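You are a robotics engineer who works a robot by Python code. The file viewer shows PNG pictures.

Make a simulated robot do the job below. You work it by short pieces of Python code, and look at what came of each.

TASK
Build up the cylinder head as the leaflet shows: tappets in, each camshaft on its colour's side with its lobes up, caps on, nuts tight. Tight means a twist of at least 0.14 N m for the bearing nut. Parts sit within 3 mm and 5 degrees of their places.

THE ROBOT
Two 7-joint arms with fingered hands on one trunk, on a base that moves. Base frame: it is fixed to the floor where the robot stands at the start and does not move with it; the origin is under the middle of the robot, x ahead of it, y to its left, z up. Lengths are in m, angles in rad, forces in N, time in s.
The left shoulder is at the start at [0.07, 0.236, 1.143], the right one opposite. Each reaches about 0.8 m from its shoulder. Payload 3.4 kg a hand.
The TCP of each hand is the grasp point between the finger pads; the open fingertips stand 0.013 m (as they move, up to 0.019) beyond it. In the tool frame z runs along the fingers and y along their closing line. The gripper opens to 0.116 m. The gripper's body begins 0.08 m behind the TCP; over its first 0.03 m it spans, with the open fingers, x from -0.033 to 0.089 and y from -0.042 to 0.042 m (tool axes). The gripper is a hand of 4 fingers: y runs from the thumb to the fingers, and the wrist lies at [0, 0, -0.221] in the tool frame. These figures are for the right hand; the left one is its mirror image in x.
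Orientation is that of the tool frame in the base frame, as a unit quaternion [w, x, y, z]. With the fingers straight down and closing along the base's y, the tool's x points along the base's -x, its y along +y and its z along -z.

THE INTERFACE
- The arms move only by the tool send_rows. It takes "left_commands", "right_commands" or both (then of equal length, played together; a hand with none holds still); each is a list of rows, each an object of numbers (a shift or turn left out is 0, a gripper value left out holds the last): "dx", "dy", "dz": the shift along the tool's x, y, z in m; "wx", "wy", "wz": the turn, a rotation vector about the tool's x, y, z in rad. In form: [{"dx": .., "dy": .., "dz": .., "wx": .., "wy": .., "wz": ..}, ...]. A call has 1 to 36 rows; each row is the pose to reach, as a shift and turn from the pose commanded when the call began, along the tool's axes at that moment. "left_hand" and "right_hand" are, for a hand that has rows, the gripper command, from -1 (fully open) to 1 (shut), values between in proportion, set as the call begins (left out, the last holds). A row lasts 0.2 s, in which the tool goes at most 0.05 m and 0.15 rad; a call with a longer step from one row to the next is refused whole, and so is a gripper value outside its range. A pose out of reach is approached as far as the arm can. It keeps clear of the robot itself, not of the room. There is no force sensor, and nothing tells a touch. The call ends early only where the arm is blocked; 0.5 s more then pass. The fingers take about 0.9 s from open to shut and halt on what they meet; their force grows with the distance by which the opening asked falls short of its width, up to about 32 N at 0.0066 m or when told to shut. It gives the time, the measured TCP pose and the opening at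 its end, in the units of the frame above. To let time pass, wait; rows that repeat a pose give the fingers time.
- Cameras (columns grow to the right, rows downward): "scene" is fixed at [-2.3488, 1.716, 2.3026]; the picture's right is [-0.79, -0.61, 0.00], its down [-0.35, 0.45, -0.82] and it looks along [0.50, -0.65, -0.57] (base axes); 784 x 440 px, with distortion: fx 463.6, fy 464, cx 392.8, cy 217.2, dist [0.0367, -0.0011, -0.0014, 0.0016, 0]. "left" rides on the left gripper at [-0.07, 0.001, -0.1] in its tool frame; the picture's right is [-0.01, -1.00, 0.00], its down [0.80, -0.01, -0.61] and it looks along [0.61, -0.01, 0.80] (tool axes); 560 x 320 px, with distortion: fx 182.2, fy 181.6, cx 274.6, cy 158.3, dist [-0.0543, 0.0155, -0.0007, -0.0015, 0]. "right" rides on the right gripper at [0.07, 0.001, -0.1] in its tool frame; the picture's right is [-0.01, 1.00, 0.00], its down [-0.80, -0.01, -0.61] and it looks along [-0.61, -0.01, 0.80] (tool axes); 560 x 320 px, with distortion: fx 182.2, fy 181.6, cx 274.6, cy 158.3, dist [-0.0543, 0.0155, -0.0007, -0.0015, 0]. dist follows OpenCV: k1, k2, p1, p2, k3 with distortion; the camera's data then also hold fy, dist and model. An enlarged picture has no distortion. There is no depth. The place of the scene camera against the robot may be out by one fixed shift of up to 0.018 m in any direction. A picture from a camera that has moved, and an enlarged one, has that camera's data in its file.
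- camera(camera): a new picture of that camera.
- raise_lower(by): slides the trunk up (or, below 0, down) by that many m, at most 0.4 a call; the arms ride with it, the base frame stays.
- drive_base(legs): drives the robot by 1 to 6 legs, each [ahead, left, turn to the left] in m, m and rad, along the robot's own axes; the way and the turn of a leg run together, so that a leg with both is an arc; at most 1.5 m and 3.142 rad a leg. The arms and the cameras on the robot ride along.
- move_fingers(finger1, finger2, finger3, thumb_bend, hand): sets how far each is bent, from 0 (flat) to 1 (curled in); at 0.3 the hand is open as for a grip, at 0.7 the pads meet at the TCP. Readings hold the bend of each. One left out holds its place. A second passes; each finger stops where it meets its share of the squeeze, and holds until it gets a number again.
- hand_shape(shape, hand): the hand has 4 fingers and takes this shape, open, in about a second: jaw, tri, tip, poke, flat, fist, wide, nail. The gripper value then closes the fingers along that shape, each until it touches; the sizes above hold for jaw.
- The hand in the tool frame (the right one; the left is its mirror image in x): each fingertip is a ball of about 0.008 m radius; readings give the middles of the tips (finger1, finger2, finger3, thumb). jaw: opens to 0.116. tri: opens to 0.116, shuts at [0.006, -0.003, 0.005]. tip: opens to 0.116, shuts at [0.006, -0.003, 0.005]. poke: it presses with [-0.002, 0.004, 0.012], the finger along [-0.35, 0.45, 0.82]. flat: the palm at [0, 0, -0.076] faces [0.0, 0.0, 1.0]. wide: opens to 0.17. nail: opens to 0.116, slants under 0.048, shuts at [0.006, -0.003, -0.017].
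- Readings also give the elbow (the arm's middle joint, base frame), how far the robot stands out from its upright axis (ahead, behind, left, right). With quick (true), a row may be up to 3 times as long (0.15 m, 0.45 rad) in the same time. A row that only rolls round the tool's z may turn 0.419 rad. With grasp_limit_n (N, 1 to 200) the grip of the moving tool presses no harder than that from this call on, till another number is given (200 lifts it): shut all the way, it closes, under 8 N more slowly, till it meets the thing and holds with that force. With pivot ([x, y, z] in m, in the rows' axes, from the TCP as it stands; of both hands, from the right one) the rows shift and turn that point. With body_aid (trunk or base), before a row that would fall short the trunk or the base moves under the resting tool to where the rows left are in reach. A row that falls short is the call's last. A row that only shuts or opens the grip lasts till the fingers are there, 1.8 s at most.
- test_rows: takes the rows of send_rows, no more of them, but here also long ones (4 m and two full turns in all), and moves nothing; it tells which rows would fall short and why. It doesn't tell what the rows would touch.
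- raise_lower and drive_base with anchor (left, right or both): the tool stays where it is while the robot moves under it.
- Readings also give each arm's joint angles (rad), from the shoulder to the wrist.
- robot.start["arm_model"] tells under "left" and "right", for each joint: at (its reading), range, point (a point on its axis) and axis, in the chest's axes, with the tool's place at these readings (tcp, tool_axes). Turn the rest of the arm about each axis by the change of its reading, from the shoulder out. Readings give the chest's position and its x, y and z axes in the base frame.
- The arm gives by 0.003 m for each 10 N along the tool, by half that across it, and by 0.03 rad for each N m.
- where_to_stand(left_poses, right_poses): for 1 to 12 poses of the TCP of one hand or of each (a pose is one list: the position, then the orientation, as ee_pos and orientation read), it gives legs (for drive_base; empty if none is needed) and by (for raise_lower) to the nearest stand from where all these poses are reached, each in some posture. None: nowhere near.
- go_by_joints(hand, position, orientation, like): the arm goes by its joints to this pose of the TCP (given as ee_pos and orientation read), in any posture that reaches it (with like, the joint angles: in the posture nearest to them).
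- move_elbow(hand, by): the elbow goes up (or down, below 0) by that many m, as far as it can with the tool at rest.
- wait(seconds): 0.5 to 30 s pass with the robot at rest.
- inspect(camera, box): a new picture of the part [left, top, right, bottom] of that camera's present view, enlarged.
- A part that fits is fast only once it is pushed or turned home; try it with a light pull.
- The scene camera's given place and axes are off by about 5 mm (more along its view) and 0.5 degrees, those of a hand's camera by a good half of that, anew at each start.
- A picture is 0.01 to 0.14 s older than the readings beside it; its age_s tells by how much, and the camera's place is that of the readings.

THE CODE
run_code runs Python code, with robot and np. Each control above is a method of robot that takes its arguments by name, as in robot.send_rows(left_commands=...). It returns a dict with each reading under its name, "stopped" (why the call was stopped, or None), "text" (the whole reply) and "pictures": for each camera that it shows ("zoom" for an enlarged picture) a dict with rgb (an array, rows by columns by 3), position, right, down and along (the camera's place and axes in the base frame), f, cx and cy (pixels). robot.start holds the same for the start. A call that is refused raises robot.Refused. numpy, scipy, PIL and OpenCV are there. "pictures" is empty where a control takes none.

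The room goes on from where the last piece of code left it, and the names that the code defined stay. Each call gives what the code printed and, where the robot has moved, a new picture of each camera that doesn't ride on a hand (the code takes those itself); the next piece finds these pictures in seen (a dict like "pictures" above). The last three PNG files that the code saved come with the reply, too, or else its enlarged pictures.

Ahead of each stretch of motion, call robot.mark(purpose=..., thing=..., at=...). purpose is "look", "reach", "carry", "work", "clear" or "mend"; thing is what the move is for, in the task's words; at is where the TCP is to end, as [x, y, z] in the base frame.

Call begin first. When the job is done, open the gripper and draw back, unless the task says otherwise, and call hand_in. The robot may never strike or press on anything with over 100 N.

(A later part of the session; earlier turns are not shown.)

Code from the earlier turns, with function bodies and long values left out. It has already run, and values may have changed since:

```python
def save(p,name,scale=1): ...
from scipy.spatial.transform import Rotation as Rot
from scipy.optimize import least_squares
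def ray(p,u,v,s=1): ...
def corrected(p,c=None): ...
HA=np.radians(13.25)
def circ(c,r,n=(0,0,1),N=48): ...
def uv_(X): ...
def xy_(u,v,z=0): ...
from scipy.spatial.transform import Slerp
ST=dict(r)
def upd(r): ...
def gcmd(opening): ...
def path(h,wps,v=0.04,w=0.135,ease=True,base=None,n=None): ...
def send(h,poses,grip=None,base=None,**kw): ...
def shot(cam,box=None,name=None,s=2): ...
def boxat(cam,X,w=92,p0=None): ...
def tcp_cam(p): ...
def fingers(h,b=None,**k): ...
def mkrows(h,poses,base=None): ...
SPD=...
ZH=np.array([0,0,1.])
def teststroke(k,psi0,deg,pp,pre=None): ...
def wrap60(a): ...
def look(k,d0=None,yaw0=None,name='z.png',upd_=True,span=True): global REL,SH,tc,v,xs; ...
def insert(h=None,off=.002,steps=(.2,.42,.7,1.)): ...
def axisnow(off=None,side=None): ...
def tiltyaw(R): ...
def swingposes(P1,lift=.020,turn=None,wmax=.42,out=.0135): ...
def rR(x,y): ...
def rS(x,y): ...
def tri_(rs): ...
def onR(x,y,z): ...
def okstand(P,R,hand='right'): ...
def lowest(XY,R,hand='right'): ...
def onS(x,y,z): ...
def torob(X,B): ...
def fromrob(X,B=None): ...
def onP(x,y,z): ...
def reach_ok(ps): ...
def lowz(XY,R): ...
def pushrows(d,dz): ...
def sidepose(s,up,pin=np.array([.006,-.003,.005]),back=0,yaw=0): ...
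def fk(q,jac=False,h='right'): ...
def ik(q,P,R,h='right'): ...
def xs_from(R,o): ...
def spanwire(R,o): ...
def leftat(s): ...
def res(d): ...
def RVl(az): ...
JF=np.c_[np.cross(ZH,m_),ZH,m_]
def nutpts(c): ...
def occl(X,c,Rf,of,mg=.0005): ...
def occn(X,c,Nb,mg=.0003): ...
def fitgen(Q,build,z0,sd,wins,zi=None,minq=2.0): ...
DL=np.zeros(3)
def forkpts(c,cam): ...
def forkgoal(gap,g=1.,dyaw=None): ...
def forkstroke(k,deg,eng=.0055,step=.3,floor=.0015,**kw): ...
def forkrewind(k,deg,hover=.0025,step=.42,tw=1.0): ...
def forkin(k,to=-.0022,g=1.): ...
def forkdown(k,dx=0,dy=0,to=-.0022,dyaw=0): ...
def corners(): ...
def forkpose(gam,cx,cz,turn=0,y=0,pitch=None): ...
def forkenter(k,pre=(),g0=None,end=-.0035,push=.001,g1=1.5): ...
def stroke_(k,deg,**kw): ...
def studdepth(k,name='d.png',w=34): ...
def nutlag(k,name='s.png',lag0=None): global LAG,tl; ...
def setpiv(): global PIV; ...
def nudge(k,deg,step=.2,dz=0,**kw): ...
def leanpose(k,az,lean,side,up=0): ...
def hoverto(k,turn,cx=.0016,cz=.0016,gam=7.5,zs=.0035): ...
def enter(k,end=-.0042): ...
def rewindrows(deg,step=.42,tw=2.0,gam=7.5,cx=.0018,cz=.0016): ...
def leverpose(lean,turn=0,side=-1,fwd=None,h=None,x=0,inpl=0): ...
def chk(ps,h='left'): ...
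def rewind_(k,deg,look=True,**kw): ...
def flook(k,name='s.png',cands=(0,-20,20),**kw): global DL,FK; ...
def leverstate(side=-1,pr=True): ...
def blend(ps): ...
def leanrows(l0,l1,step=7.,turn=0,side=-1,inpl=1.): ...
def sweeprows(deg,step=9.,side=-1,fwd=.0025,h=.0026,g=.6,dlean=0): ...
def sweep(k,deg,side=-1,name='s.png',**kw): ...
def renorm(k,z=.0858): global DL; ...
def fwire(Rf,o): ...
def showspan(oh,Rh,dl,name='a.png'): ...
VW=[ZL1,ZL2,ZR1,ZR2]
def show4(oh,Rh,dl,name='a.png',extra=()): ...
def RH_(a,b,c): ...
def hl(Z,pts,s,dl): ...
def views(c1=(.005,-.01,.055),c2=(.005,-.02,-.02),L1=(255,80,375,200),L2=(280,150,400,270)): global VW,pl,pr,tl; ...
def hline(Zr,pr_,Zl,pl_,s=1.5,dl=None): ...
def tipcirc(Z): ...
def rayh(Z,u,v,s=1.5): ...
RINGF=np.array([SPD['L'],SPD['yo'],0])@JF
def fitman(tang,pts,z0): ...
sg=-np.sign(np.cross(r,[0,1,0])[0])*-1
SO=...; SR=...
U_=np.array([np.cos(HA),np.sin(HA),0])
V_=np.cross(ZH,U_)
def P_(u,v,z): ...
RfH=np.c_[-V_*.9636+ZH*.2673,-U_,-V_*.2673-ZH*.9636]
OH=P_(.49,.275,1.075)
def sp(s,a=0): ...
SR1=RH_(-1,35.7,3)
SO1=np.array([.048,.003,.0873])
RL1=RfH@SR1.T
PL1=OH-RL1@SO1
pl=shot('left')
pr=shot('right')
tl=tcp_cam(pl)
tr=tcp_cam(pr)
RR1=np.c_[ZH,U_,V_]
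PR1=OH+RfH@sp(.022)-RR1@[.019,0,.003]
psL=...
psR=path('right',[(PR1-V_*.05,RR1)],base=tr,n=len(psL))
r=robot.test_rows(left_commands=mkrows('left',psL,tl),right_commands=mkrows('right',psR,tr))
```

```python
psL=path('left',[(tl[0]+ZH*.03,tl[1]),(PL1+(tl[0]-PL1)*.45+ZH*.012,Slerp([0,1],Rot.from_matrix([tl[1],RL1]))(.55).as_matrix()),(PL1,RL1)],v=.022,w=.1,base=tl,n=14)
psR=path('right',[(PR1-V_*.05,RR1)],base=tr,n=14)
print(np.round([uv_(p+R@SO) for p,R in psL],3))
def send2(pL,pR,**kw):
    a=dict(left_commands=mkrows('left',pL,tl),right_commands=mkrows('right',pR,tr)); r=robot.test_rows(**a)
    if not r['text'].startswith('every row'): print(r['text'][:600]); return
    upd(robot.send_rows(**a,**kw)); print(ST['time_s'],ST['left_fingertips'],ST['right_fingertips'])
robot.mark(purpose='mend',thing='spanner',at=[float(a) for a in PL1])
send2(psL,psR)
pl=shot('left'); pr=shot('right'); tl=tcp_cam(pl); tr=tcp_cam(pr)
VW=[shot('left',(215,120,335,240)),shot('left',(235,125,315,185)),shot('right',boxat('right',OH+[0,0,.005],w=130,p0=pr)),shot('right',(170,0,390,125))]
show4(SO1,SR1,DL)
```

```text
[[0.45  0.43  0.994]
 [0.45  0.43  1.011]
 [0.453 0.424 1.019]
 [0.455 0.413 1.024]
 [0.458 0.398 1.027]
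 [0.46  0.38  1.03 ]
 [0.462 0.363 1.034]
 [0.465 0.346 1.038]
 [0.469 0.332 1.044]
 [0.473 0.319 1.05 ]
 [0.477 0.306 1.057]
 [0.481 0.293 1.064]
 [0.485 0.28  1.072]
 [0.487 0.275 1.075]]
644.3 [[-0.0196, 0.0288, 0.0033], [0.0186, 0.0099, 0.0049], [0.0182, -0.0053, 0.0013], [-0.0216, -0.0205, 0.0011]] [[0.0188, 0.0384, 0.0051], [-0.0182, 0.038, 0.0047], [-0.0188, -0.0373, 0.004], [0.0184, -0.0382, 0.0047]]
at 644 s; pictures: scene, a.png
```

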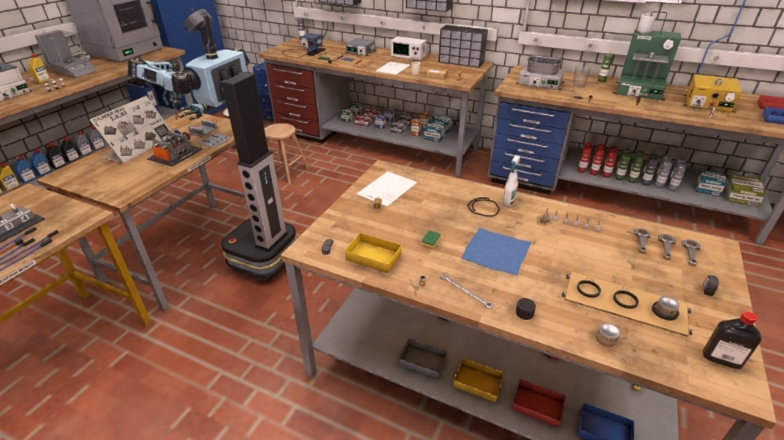

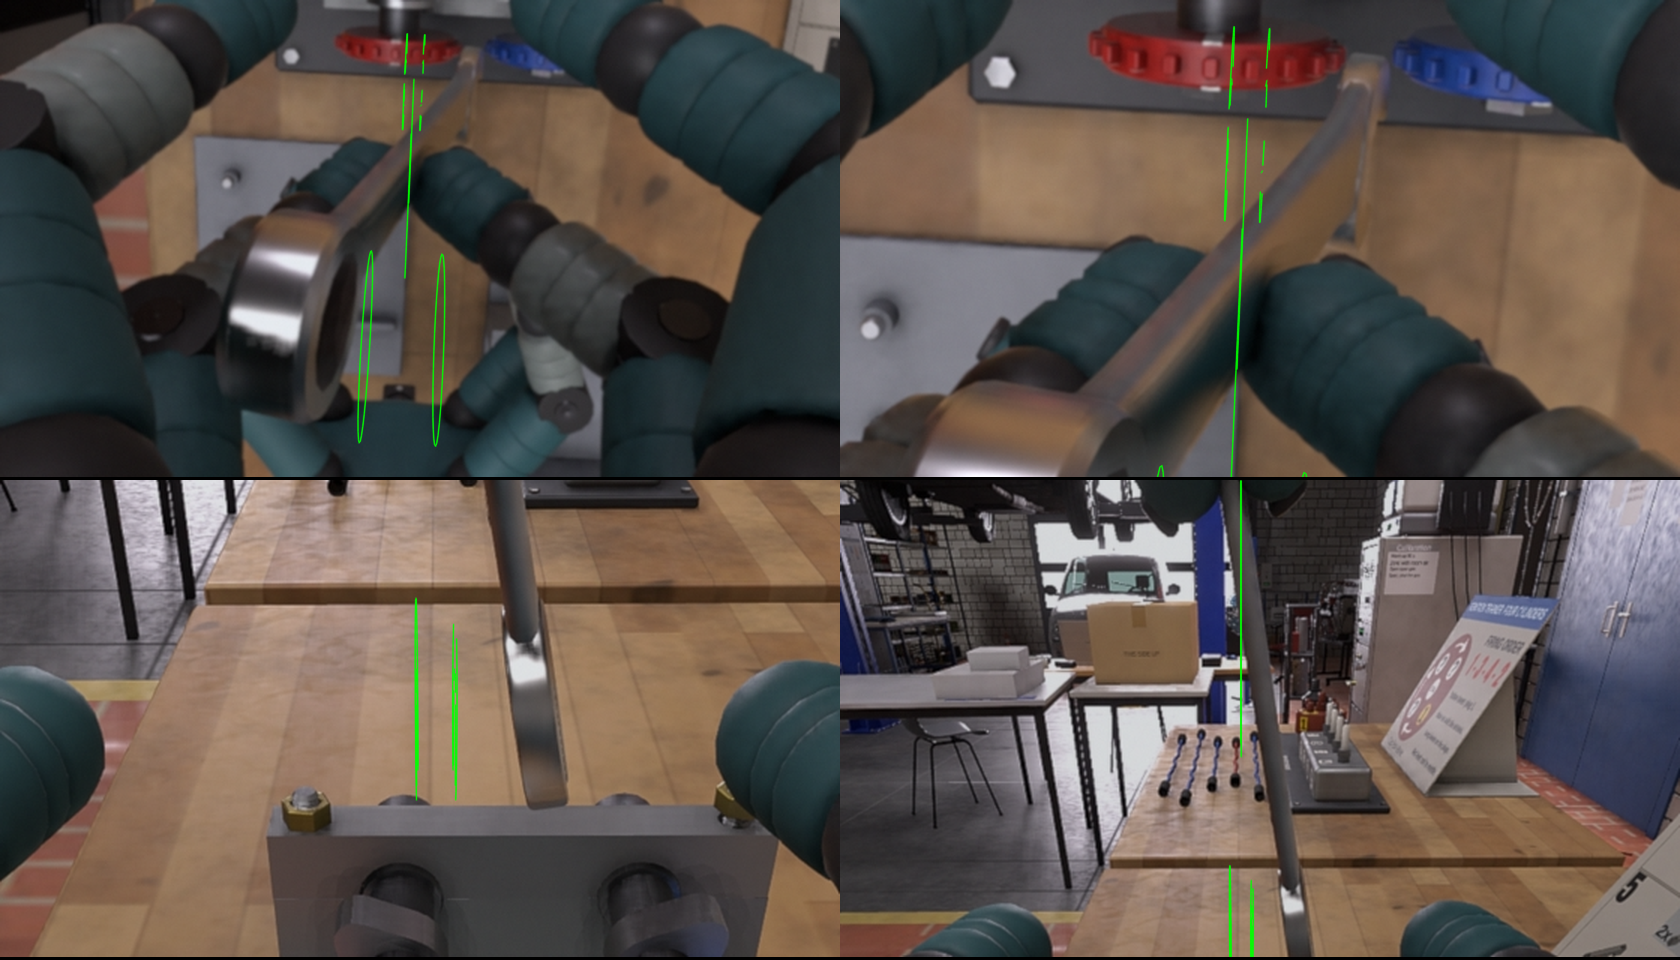

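```python
JC=np.array([0,0,-SPD['oc']])
def fitman(tang,pts,z0,sdl=.002):
    "tang: (picture, u, v, centre in the jaw frame, radius, +1/-1); fits the spanner in the left hand and the offset between the arms' frames"
    pin=np.mean(ST['left_fingertips'][1:3],0); T=[(rayh(a[0],a[1],a[2]),a[0]['cam']=='right',a[3],a[4]) for a in tang]; Pn=[(rayh(a[0],a[1],a[2]),a[0]['cam']=='right',a[3]) for a in pts]
    def f(z):
        o=z[:3]; R=RH_(*z[3:6]); out=[]
        for (c,r),rt,C,rad in T:
            P=o+R@C-c-z[6:]*rt; d=np.cross(r,R[:,1]); d/=np.linalg.norm(d); out.append((abs(P@d)-rad)/.0003); out.append(P@np.cross(d,r)/.0005)
        for (c,r),rt,C in Pn: P=o+R@C-c-z[6:]*rt; out+=list((P-r*(P@r))/.001)
        out.append((R.T@(pin-o))[1]/.0005); out.append(z[5]/10); return np.r_[out,z[6:]/sdl]
    r=least_squares(f,np.r_[z0,0,0,0],x_scale=[.001]*3+[1]*3+[.001]*3); z=r.x; R=RH_(*z[3:6]); q=JF@(R.T@(pin-z[:3])); print(np.round(z[:3]*1e3,1),np.round(z[3:6],1),'res',np.round(r.fun,1),'pinch at s %.1f, across %.1f'%(q[0]*1e3,(q[1]-SPD['yo'])*1e3)); return z[:3],R,DL+tl[1]@z[6:]
SO,SR,DL2=fitman([(VW[1],1365-840,56,JC,SPD['R']),(VW[0],300,212,RINGF,.0104),(VW[0],278,416,RINGF,.0104),(VW[2],547,325,JC,SPD['R']),(VW[2],521,120,JC,SPD['R'])],[],np.r_[.05,-.015,.087,11,36,0])
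print(DL2); show4(SO,SR,DL2)
```

```text
[ 50.  -13.9  82.2] [12.6 38.5 -3.1] res [-0.2  0.7  0.5 -1.4  0.6  1.1 -1.8 -1.2 -1.9  0.8  0.  -0.3  0.8 -1.2 -2.3] pinch at s 86.7, across -5.2
[ 0.0008 -0.006   0.0022]
at 644 s; pictures: a.png
```

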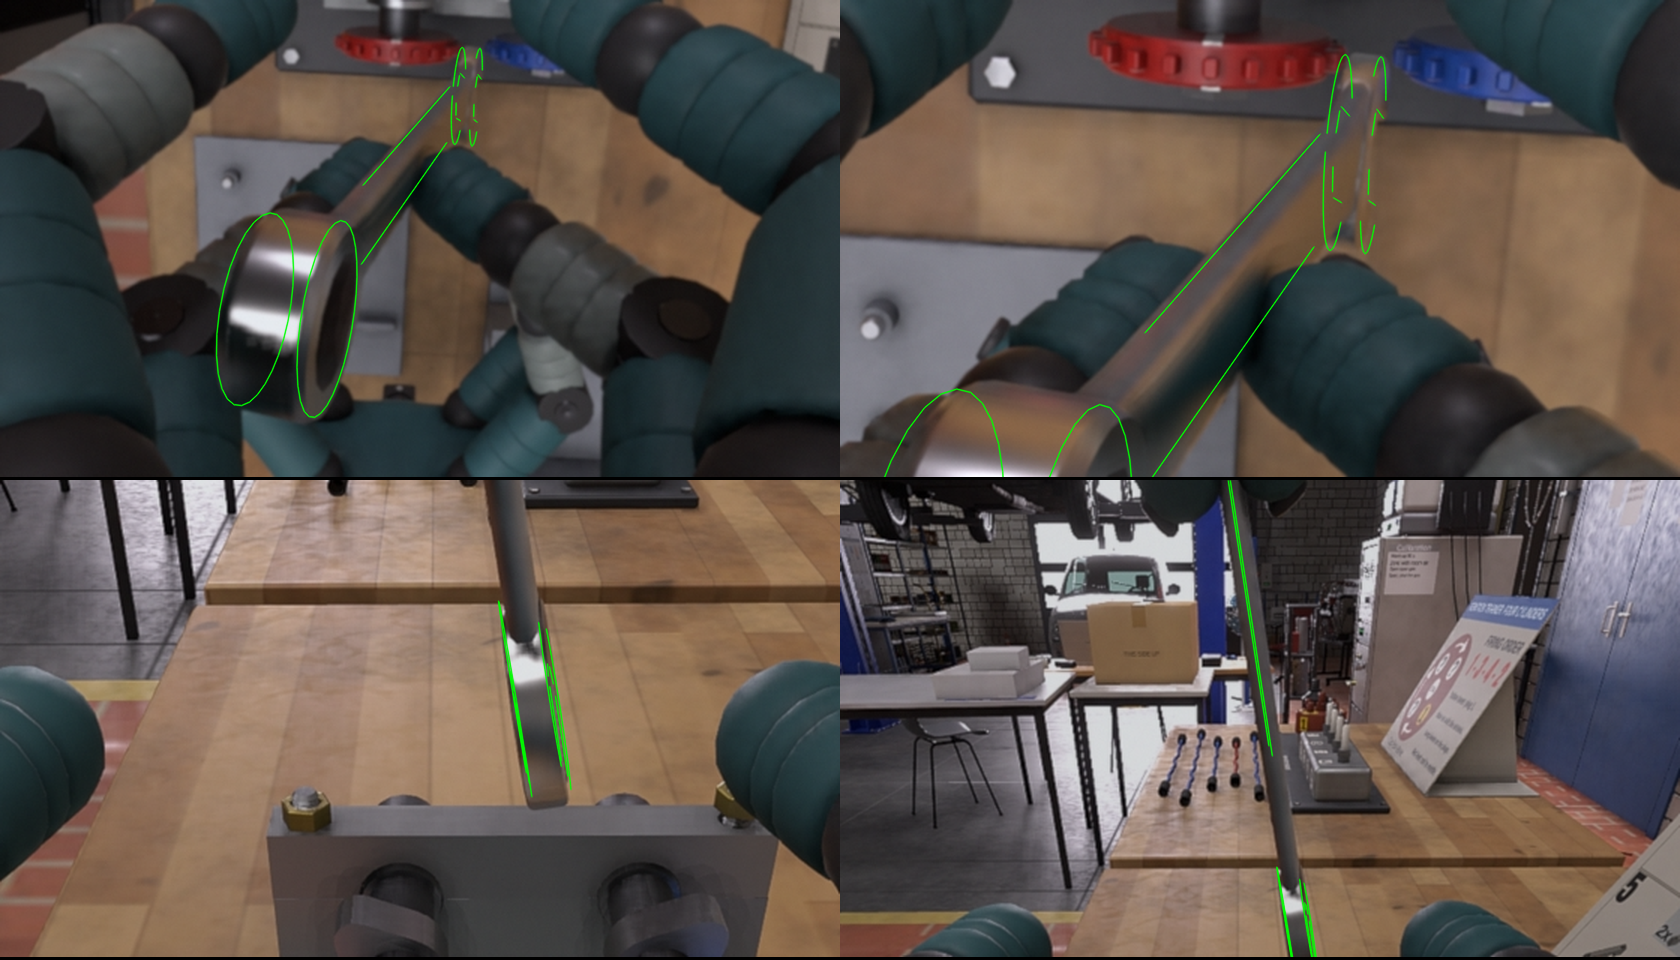

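```python
RJ,RG=.0154,.0106
SO,SR,DL2=fitman([(VW[1],1365-840,56,JC,RJ),(VW[0],300,212,RINGF,RG),(VW[0],278,416,RINGF,RG),(VW[2],547,325,JC,RJ),(VW[2],521,120,JC,RJ)],[],np.r_[.05,-.015,.087,11,36,0])
print(DL2)
Rw=tl[1]@SR; ow=tl[0]+tl[1]@SO-DL2
hd=Rw@np.array([.2673,0,-.9636]); nrm=-Rw[:,1]; print('handle dir',np.round([hd@U_,hd@V_,hd[2]],3),'normal',np.round([nrm@U_,nrm@V_,nrm[2]],3))
# right hand: y along the spanner's face normal, z as near to level +v as may be
zr=V_-nrm*(V_@nrm); zr/=np.linalg.norm(zr); RR2=np.c_[np.cross(nrm,zr),nrm,zr]; PR2=ow+Rw@sp(.023)-RR2@[.019,0,.003]
print(np.round(tr[1].T@(PR2-tr[0])*1e3,1),np.round(np.degrees(Rot.from_matrix(tr[1].T@RR2).as_rotvec()),1))
psR=path('right',[(PR2-zr*.02,RR2),(PR2,RR2)],v=.015,w=.08,base=tr); r=robot.test_rows(right_commands=mkrows('right',psR,tr)); print(len(psR),r['text'][:400])
```

```text
[ 50.9 -14.1  82.7] [12.8 38.5 -3.4] res [-0.5  0.6  0.3 -1.5  0.4  1.  -3.  -1.3 -3.   0.9 -0.2 -0.3  2.1 -1.1 -2.9] pinch at s 87.5, across -4.7
[ 0.0014 -0.0088  0.0024]
handle dir [-0.19   0.051  0.98 ] normal [0.982 0.019 0.189]
[ 1.9 16.4 56.4] [  1.3  -0.1 -10.7]
6 every row is in reach
right fingertips at the last pose, as now bent (base frame): [[0.46, 0.403, 1.107], [0.467, 0.404, 1.069], [0.396, 0.385, 1.055], [0.387, 0.384, 1.092]]
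at 644 s; pictures: scene
```

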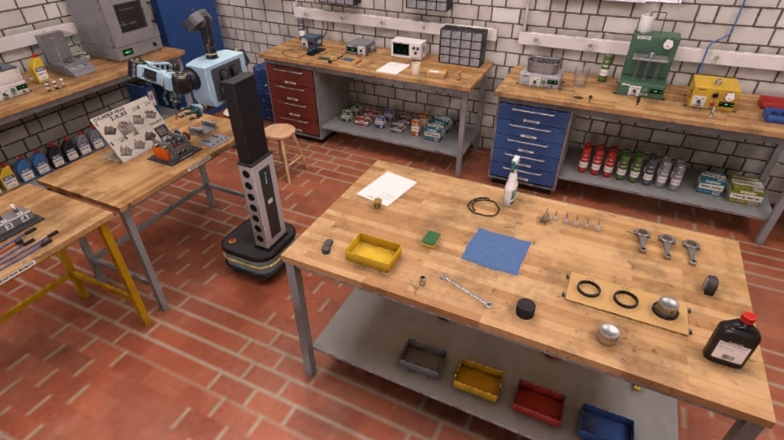

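```python
SO,SR,DL2=fitman([(VW[1],1365-840,56,JC,SPD['R']),(VW[0],300,212,RINGF,.0104),(VW[0],278,416,RINGF,.0104),(VW[2],547,325,JC,SPD['R'])],[],np.r_[.05,-.015,.087,11,36,0])
print(DL2); DL=DL2
Rw=tl[1]@SR; ow=tl[0]+tl[1]@SO-DL; nrm=-Rw[:,1]; zr=V_-nrm*(V_@nrm); zr/=np.linalg.norm(zr); RR2=np.c_[np.cross(nrm,zr),nrm,zr]; PR2=ow+Rw@sp(.023)-RR2@[.019,0,.003]
print(np.round(tr[1].T@(PR2-tr[0])*1e3,1))
psR=path('right',[(PR2-zr*.02,RR2),(PR2,RR2)],v=.015,w=.08,base=tr)
robot.mark(purpose='mend',thing='spanner',at=[float(a) for a in PR2])
send('right',psR,grip=gcmd(.024),base=tr); print(ST['time_s'],ST['right_fingertips'])
def showtips(name='a.png'):
    global pl,pr,tl,tr,VW
    pl=shot('left'); pr=shot('right'); tl=tcp_cam(pl); tr=tcp_cam(pr); Pp=tr[0]+tr[1]@[.019,0,.003]
    VW=[shot('left',boxat('left',Pp+DL,w=190,p0=pl)),shot('left',boxat('left',Pp+DL,w=90,p0=pl)),shot('right',boxat('right',Pp-[0,0,.008],w=130,p0=pr)),shot('right',(150,0,410,148))]
    c=np.array([-.07,0,-.1]); ex=[]
    for t in ST['right_fingertips']: q=tl[1].T@(tr[0]+tr[1]@t+DL-tl[0]); ex.append(circ(q,.008,(c-q)/np.linalg.norm(c-q)))
    show4(SO,SR,DL,name,extra=ex)
showtips()
```

```text
[ 49.9 -14.1  81.9] [13.  38.6 -4.3] res [ 0.   0.8  0.4 -0.9  0.4  1.   0.1 -0.5  0.4 -0.4 -0.4 -1.9 -0.7] pinch at s 86.4, across -5.3
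[ 0.0012 -0.0024 -0.    ]
[ 5.4 15.2 50.7]
645.9 [[0.0187, 0.0189, 0.0047], [-0.0186, 0.0192, 0.0047], [-0.0191, -0.0195, 0.0051], [0.019, -0.0193, 0.0052]]
at 646 s; pictures: scene, a.png
```

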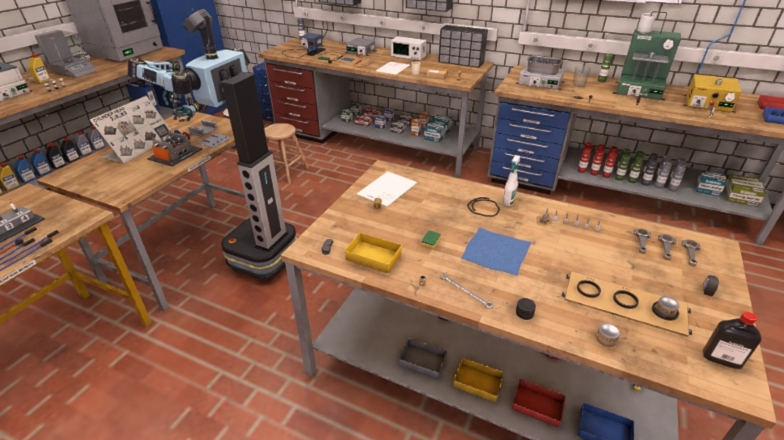

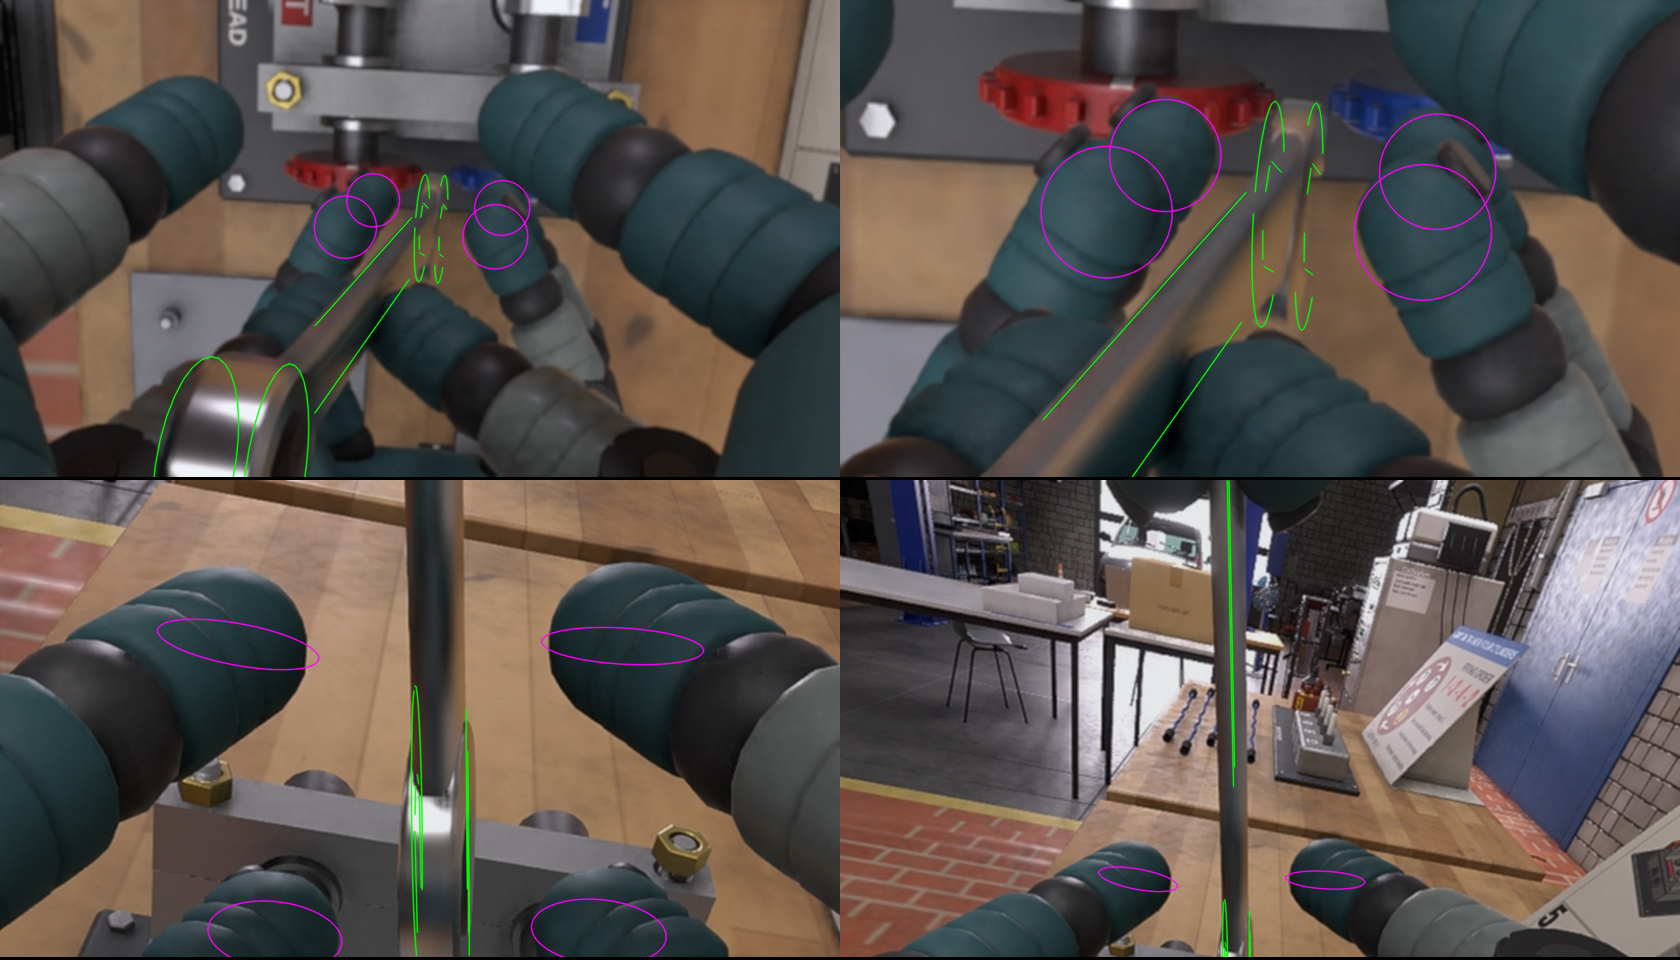

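```python
fingers('right',finger1=.73,thumb_bend=.73); print(ST['left_fingertips']); showtips()
```

```text
right [0.68, 0.62, 0.62, 0.71] [[0.0185, 0.0109, 0.0047], [-0.0194, 0.0205, 0.0056], [-0.0191, -0.0195, 0.0051], [0.0189, -0.0038, 0.0032]] 0.0 647.2
[[-0.0196, 0.0288, 0.0033], [0.0186, 0.0099, 0.0049], [0.0182, -0.0053, 0.0013], [-0.0216, -0.0205, 0.0011]]
at 647 s; pictures: scene, a.png
```

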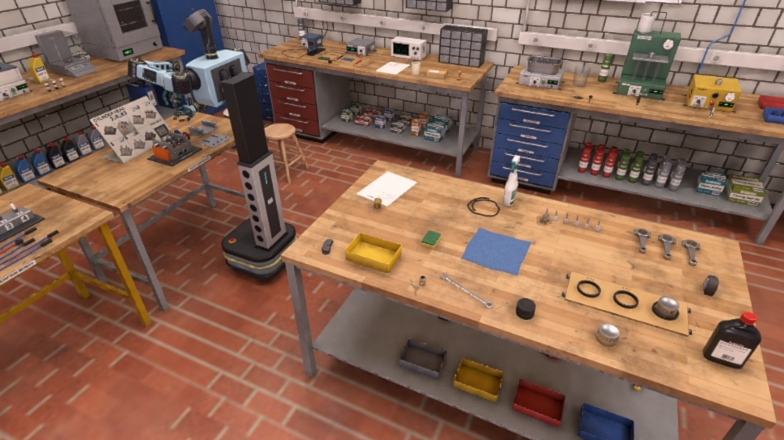

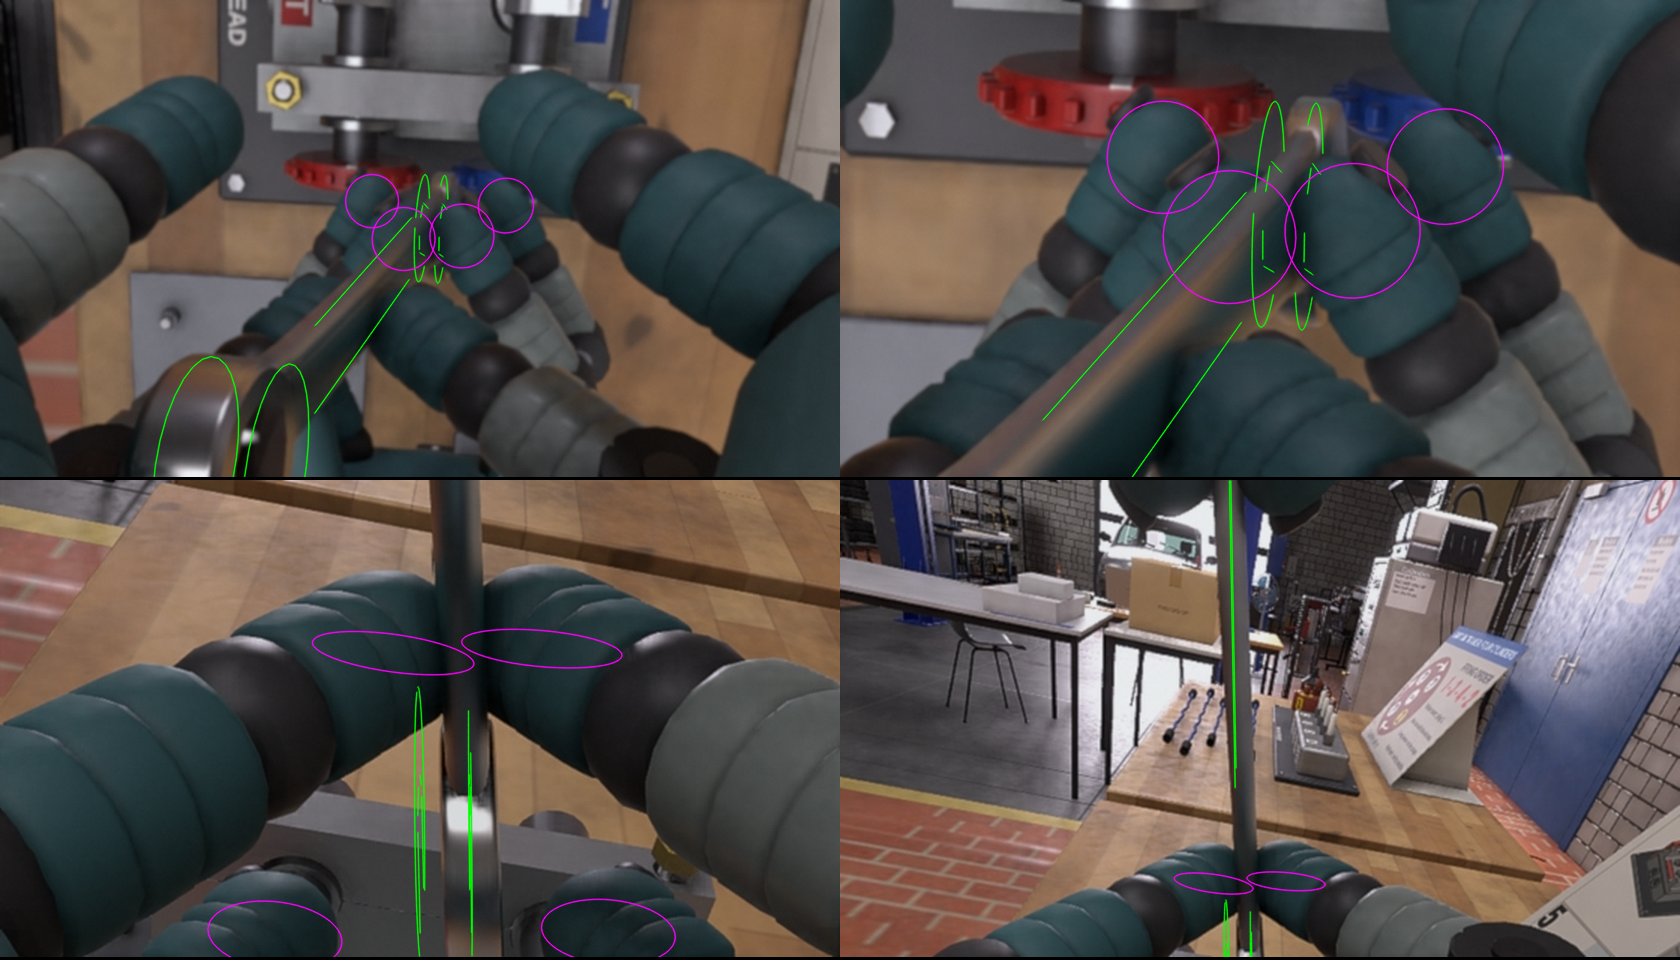

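```python
fingers('left',finger2=.61,finger3=.61,thumb_bend=.56); print(ST['right_fingertips']); showtips()
```

```text
left [0.56, 0.61, 0.61, 0.56] [[-0.0196, 0.0288, 0.0033], [0.0189, 0.0218, 0.0044], [0.0196, -0.0212, 0.0036], [-0.0195, -0.0284, 0.0054]] 0.042 648.1
[[0.0185, 0.0109, 0.0047], [-0.0194, 0.0205, 0.0056], [-0.0191, -0.0195, 0.0051], [0.0187, -0.0032, 0.0029]]
at 648 s; pictures: scene, a.png
```

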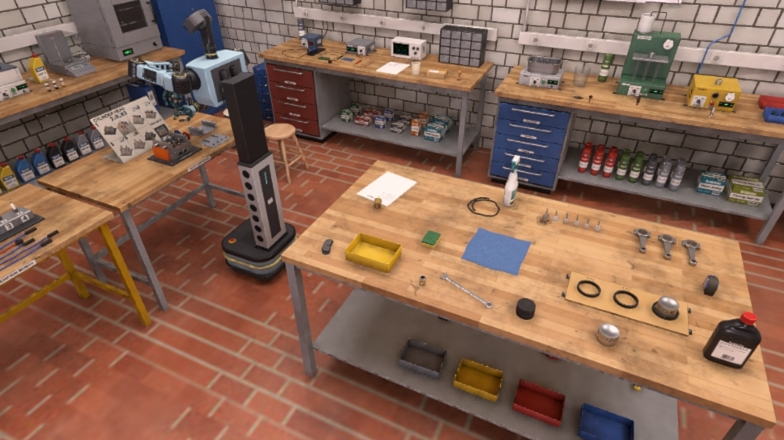

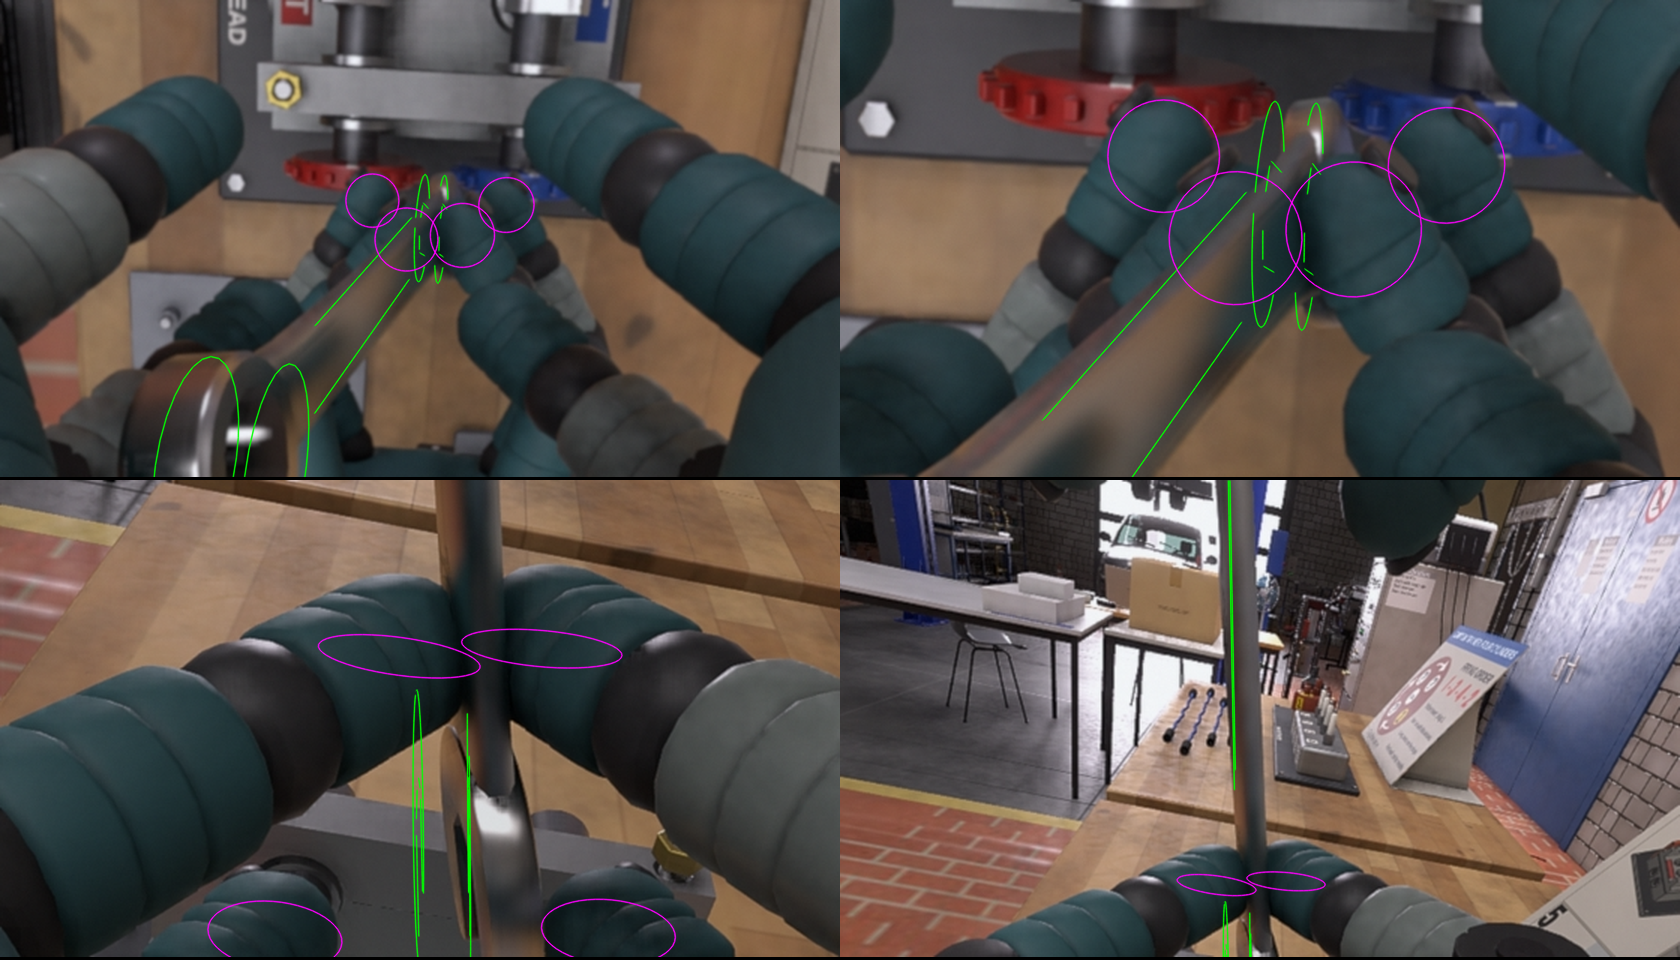

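```python
VW[0]=shot('left',(190,120,400,240)); SO=np.array([.0499,-.0168,.0819]); SR=RH_(16,38.6,-14)
show4(SO,SR,DL)
```

```text
at 648 s; pictures: a.png
```

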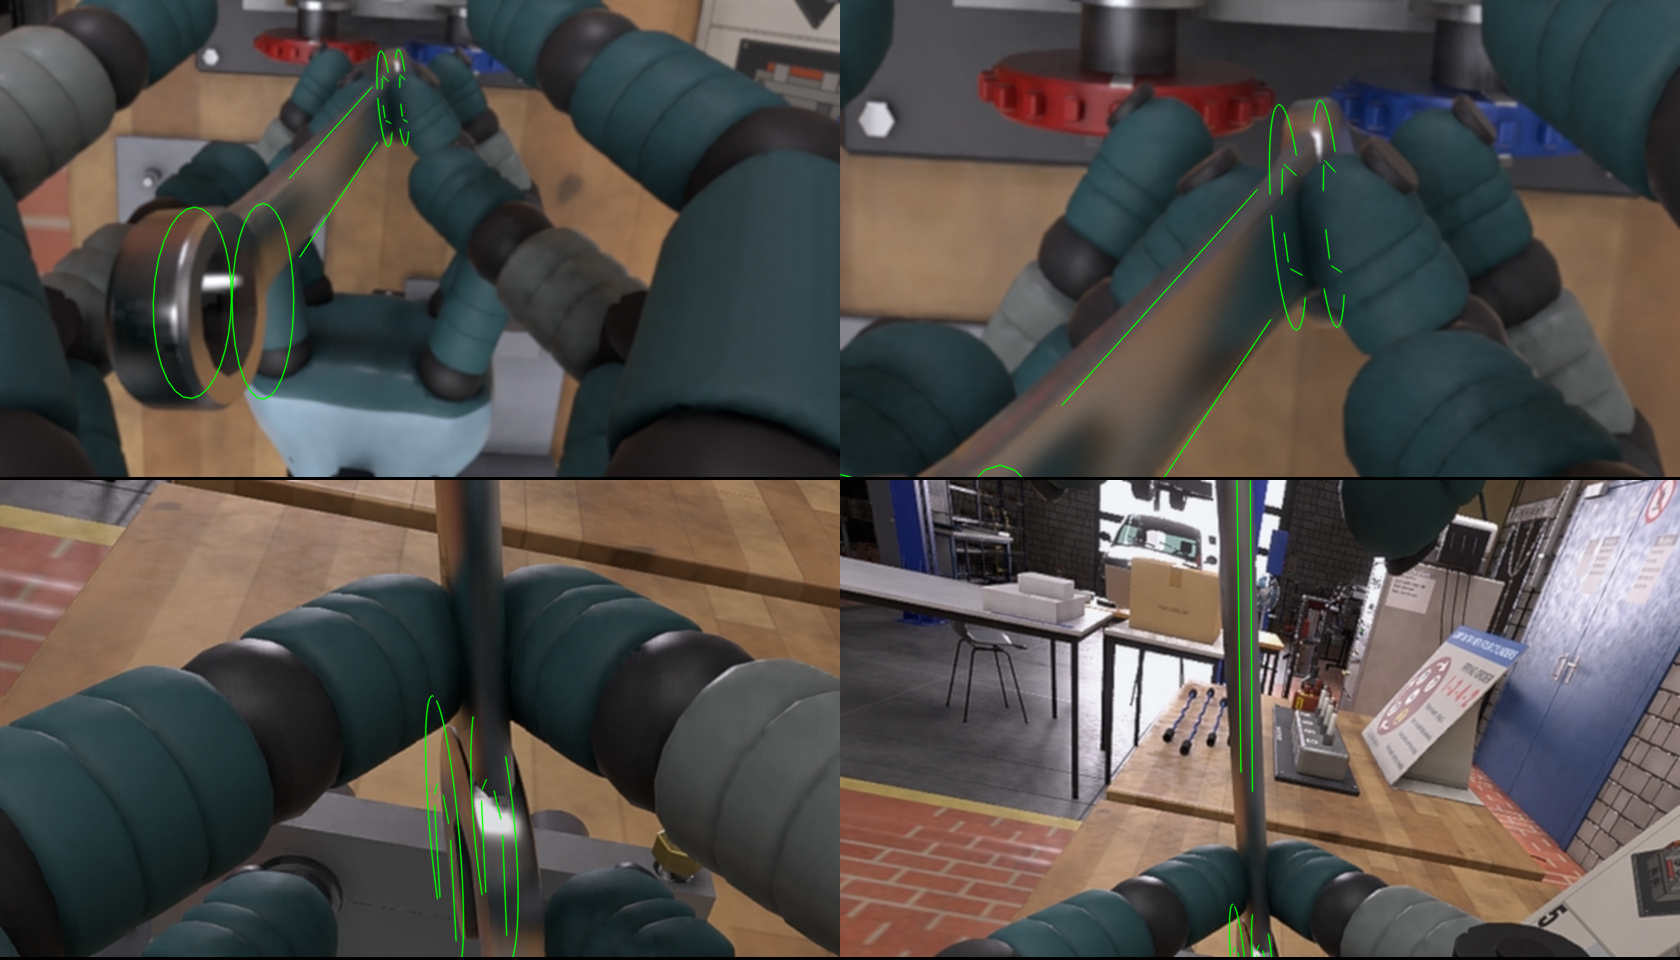

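```python
SO=np.array([.0499,-.0173,.0819]); SR=RH_(17.5,38.6,-14)
SWo,SWR=tl[0]+tl[1]@SO,tl[1]@SR     # spanner in the left arm's frame
def handfor(s,a,inpl,tw=0,y=0):
    "left hand pose with the handle's point s at the pinch, a toward +x of it"
    R=RH_(0,inpl,tw); o=np.array([.019+a,y,.003])-R@sp(s); Rl=SWR@R.T; return SWo-Rl@o,Rl
W=[handfor(.089,-.003,30,-8),handfor(.088,.002,-5,-4),handfor(.060,.002,-5,-4),handfor(.058,.0015,.5,-4)]
psL=path('left',W,v=.012,w=.13,base=tl)
for p,R in psL: print(np.round(R.T@(SWo+SWR@RINGF-p)*1e3),np.round(R.T@(SWo+SWR@sp(.075)-p)*1e3))
r=robot.test_rows(left_commands=mkrows('left',psL,tl)); print(len(psL),r['text'][:500]); print(np.round(chk(psL)[-1],2))
```

```text
[ -9.  11. -53.] [18. -1. 16.]
[ -4.   3. -55.] [19. -1. 16.]
[  1.  -2. -56.] [19.  1. 17.]
[  9.  -2. -57.] [19.  1. 17.]
[ 17.  -2. -58.] [18.  1. 18.]
[ 26.  -1. -57.] [17.  1. 18.]
[ 34.  -1. -57.] [17.  1. 17.]
[ 42.  -1. -56.] [16.  0. 15.]
[ 47.  -2. -65.] [20. -0.  6.]
[ 50.  -2. -75.] [24. -0. -5.]
[ 49.  -2. -84.] [ 26.  -0. -12.]
[ 44.  -2. -86.] [ 25.  -0. -13.]
12 every row is in reach
left fingertips at the last pose, as now bent (base frame): [[0.384, 0.413, 1.118], [0.4, 0.38, 1.131], [0.439, 0.394, 1.142], [0.437, 0.431, 1.13]]
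[ 1.64  0.77 -1.93  2.16 -1.94  0.93  1.56]
at 648 s; pictures: scene
```

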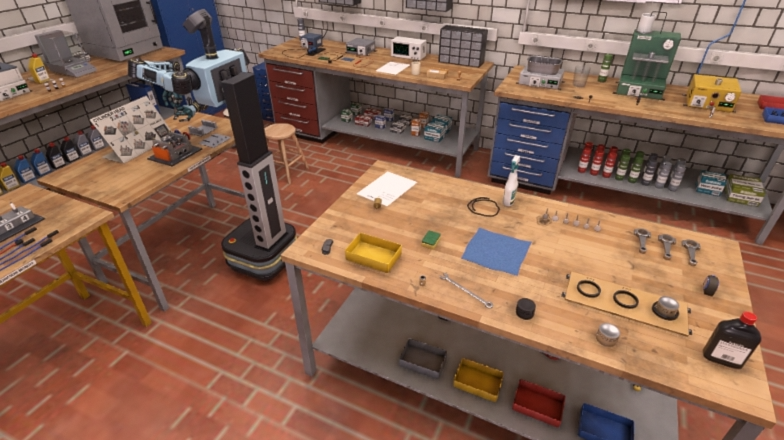

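```python
robot.mark(purpose='mend',thing='spanner',at=[float(a) for a in psL[-1][0]])
send('left',psL,base=tl); print(ST['time_s'],ST['left_joint angles'],ST['right_fingertips'])
pl=shot('left'); tl=tcp_cam(pl); SO,SR=tl[1].T@(SWo-tl[0]),tl[1].T@SWR; print(np.round(SO*1e3,1))
showtips()
Zs=shot('scene',boxat('scene',tl[0]+[0,0,.03],w=70)); save(Zs,'b.png',1.5)
```

```text
651.2 [1.621, 0.771, -1.904, 2.168, -1.955, 0.955, 1.576] [[0.0185, 0.0109, 0.0047], [-0.0194, 0.0205, 0.0056], [-0.0191, -0.0195, 0.0051], [0.0187, -0.0032, 0.0029]]
[ 5.4  2.6 60.5]
at 651 s; pictures: scene, a.png, b.png
```

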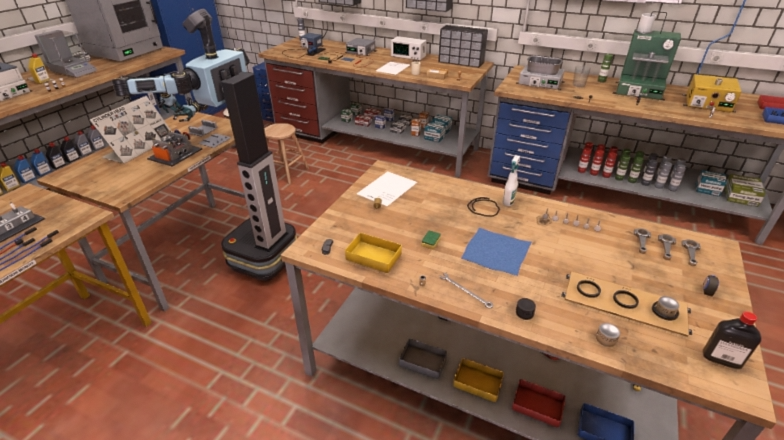

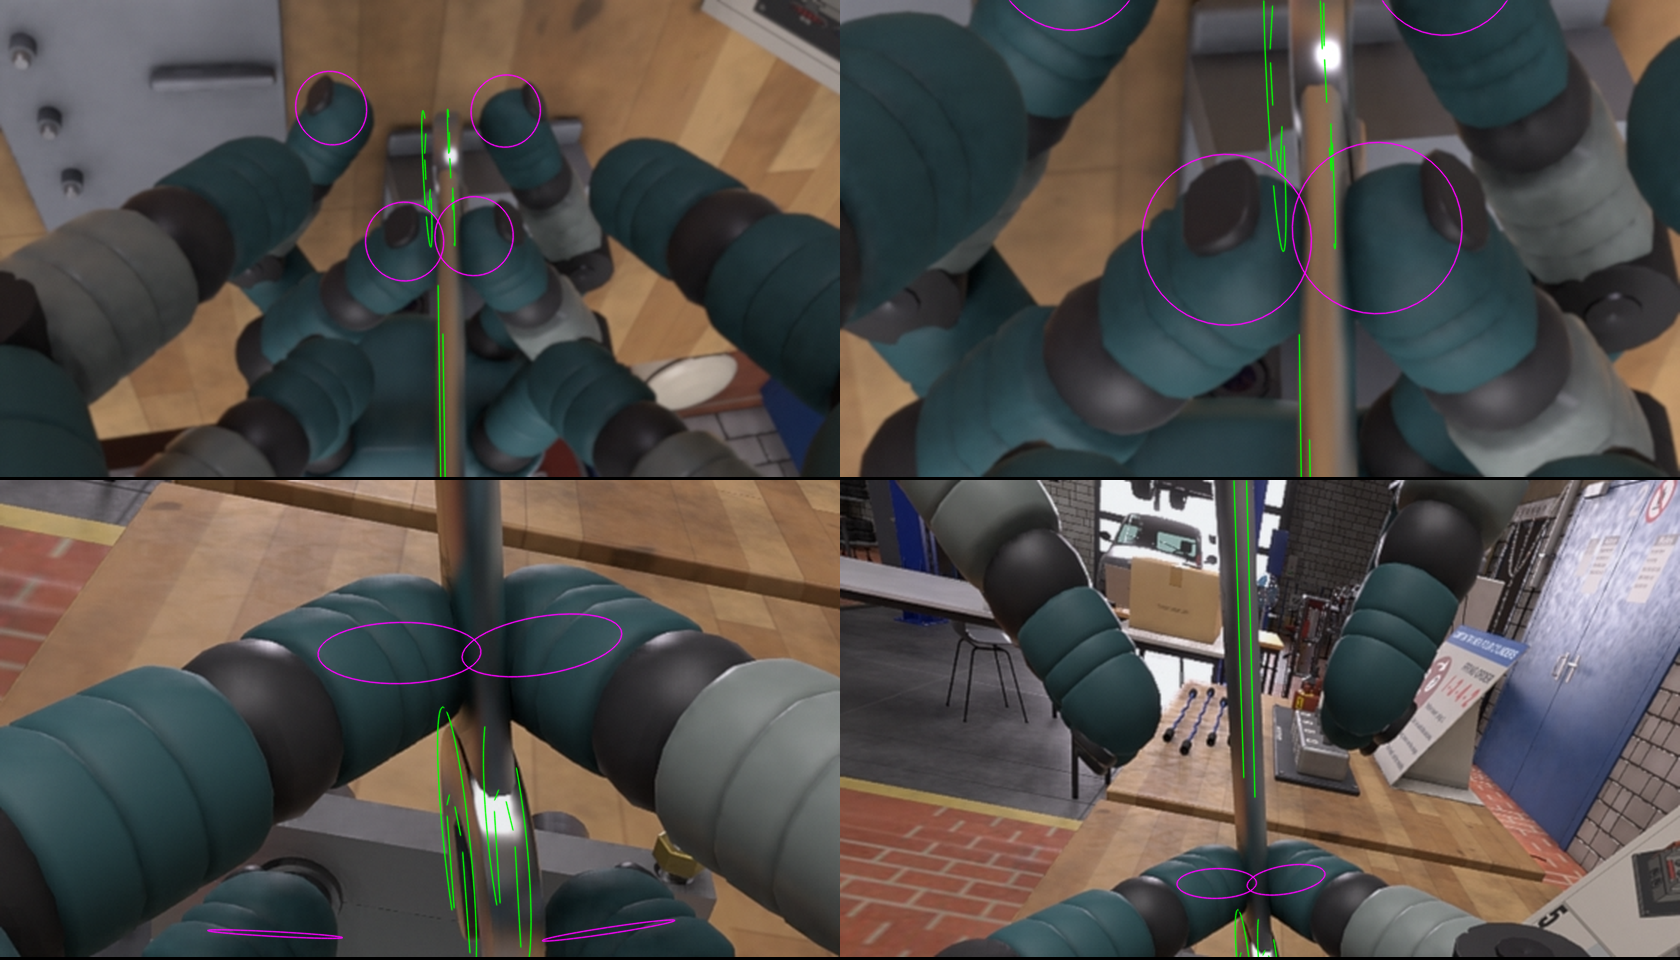

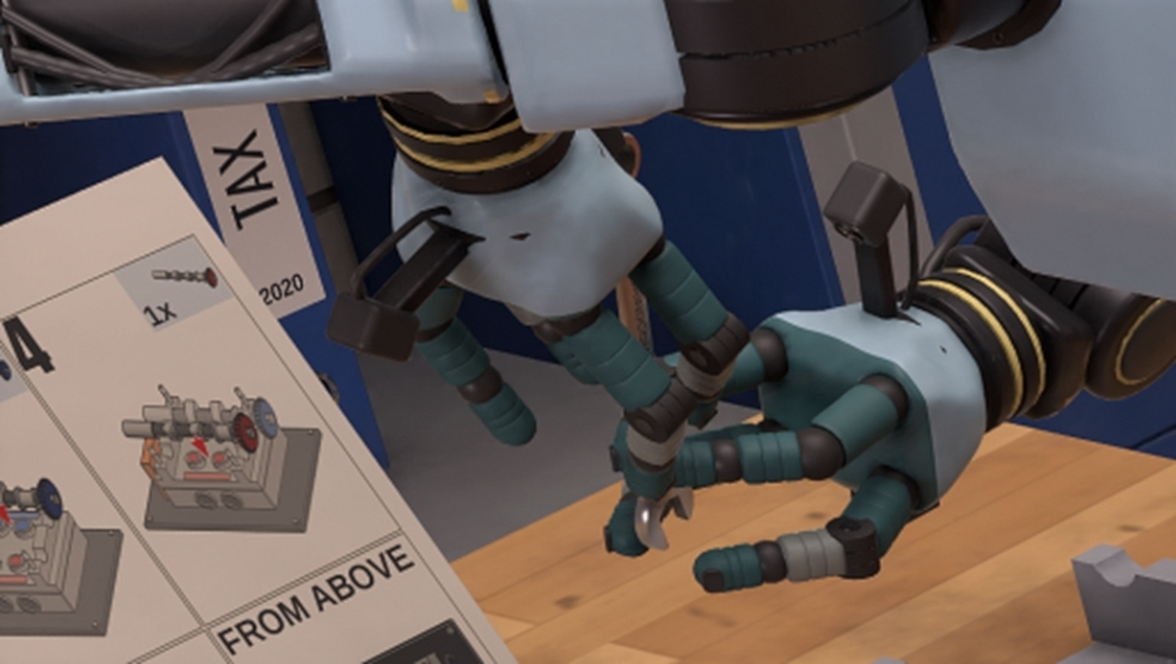

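```python
fingers('left',finger2=.725,finger3=.725); print(ST['right_fingertips']); showtips()
```

```text
left [0.56, 0.7, 0.7, 0.56] [[-0.0196, 0.0288, 0.0033], [0.0196, 0.0082, 0.0043], [0.0189, -0.0071, 0.0039], [-0.0195, -0.0284, 0.0054]] 0.042 653.4
[[0.0188, 0.0121, 0.0054], [-0.0194, 0.0205, 0.0056], [-0.0191, -0.0195, 0.0051], [0.0175, -0.0032, 0.0036]]
at 653 s; pictures: scene, a.png
```

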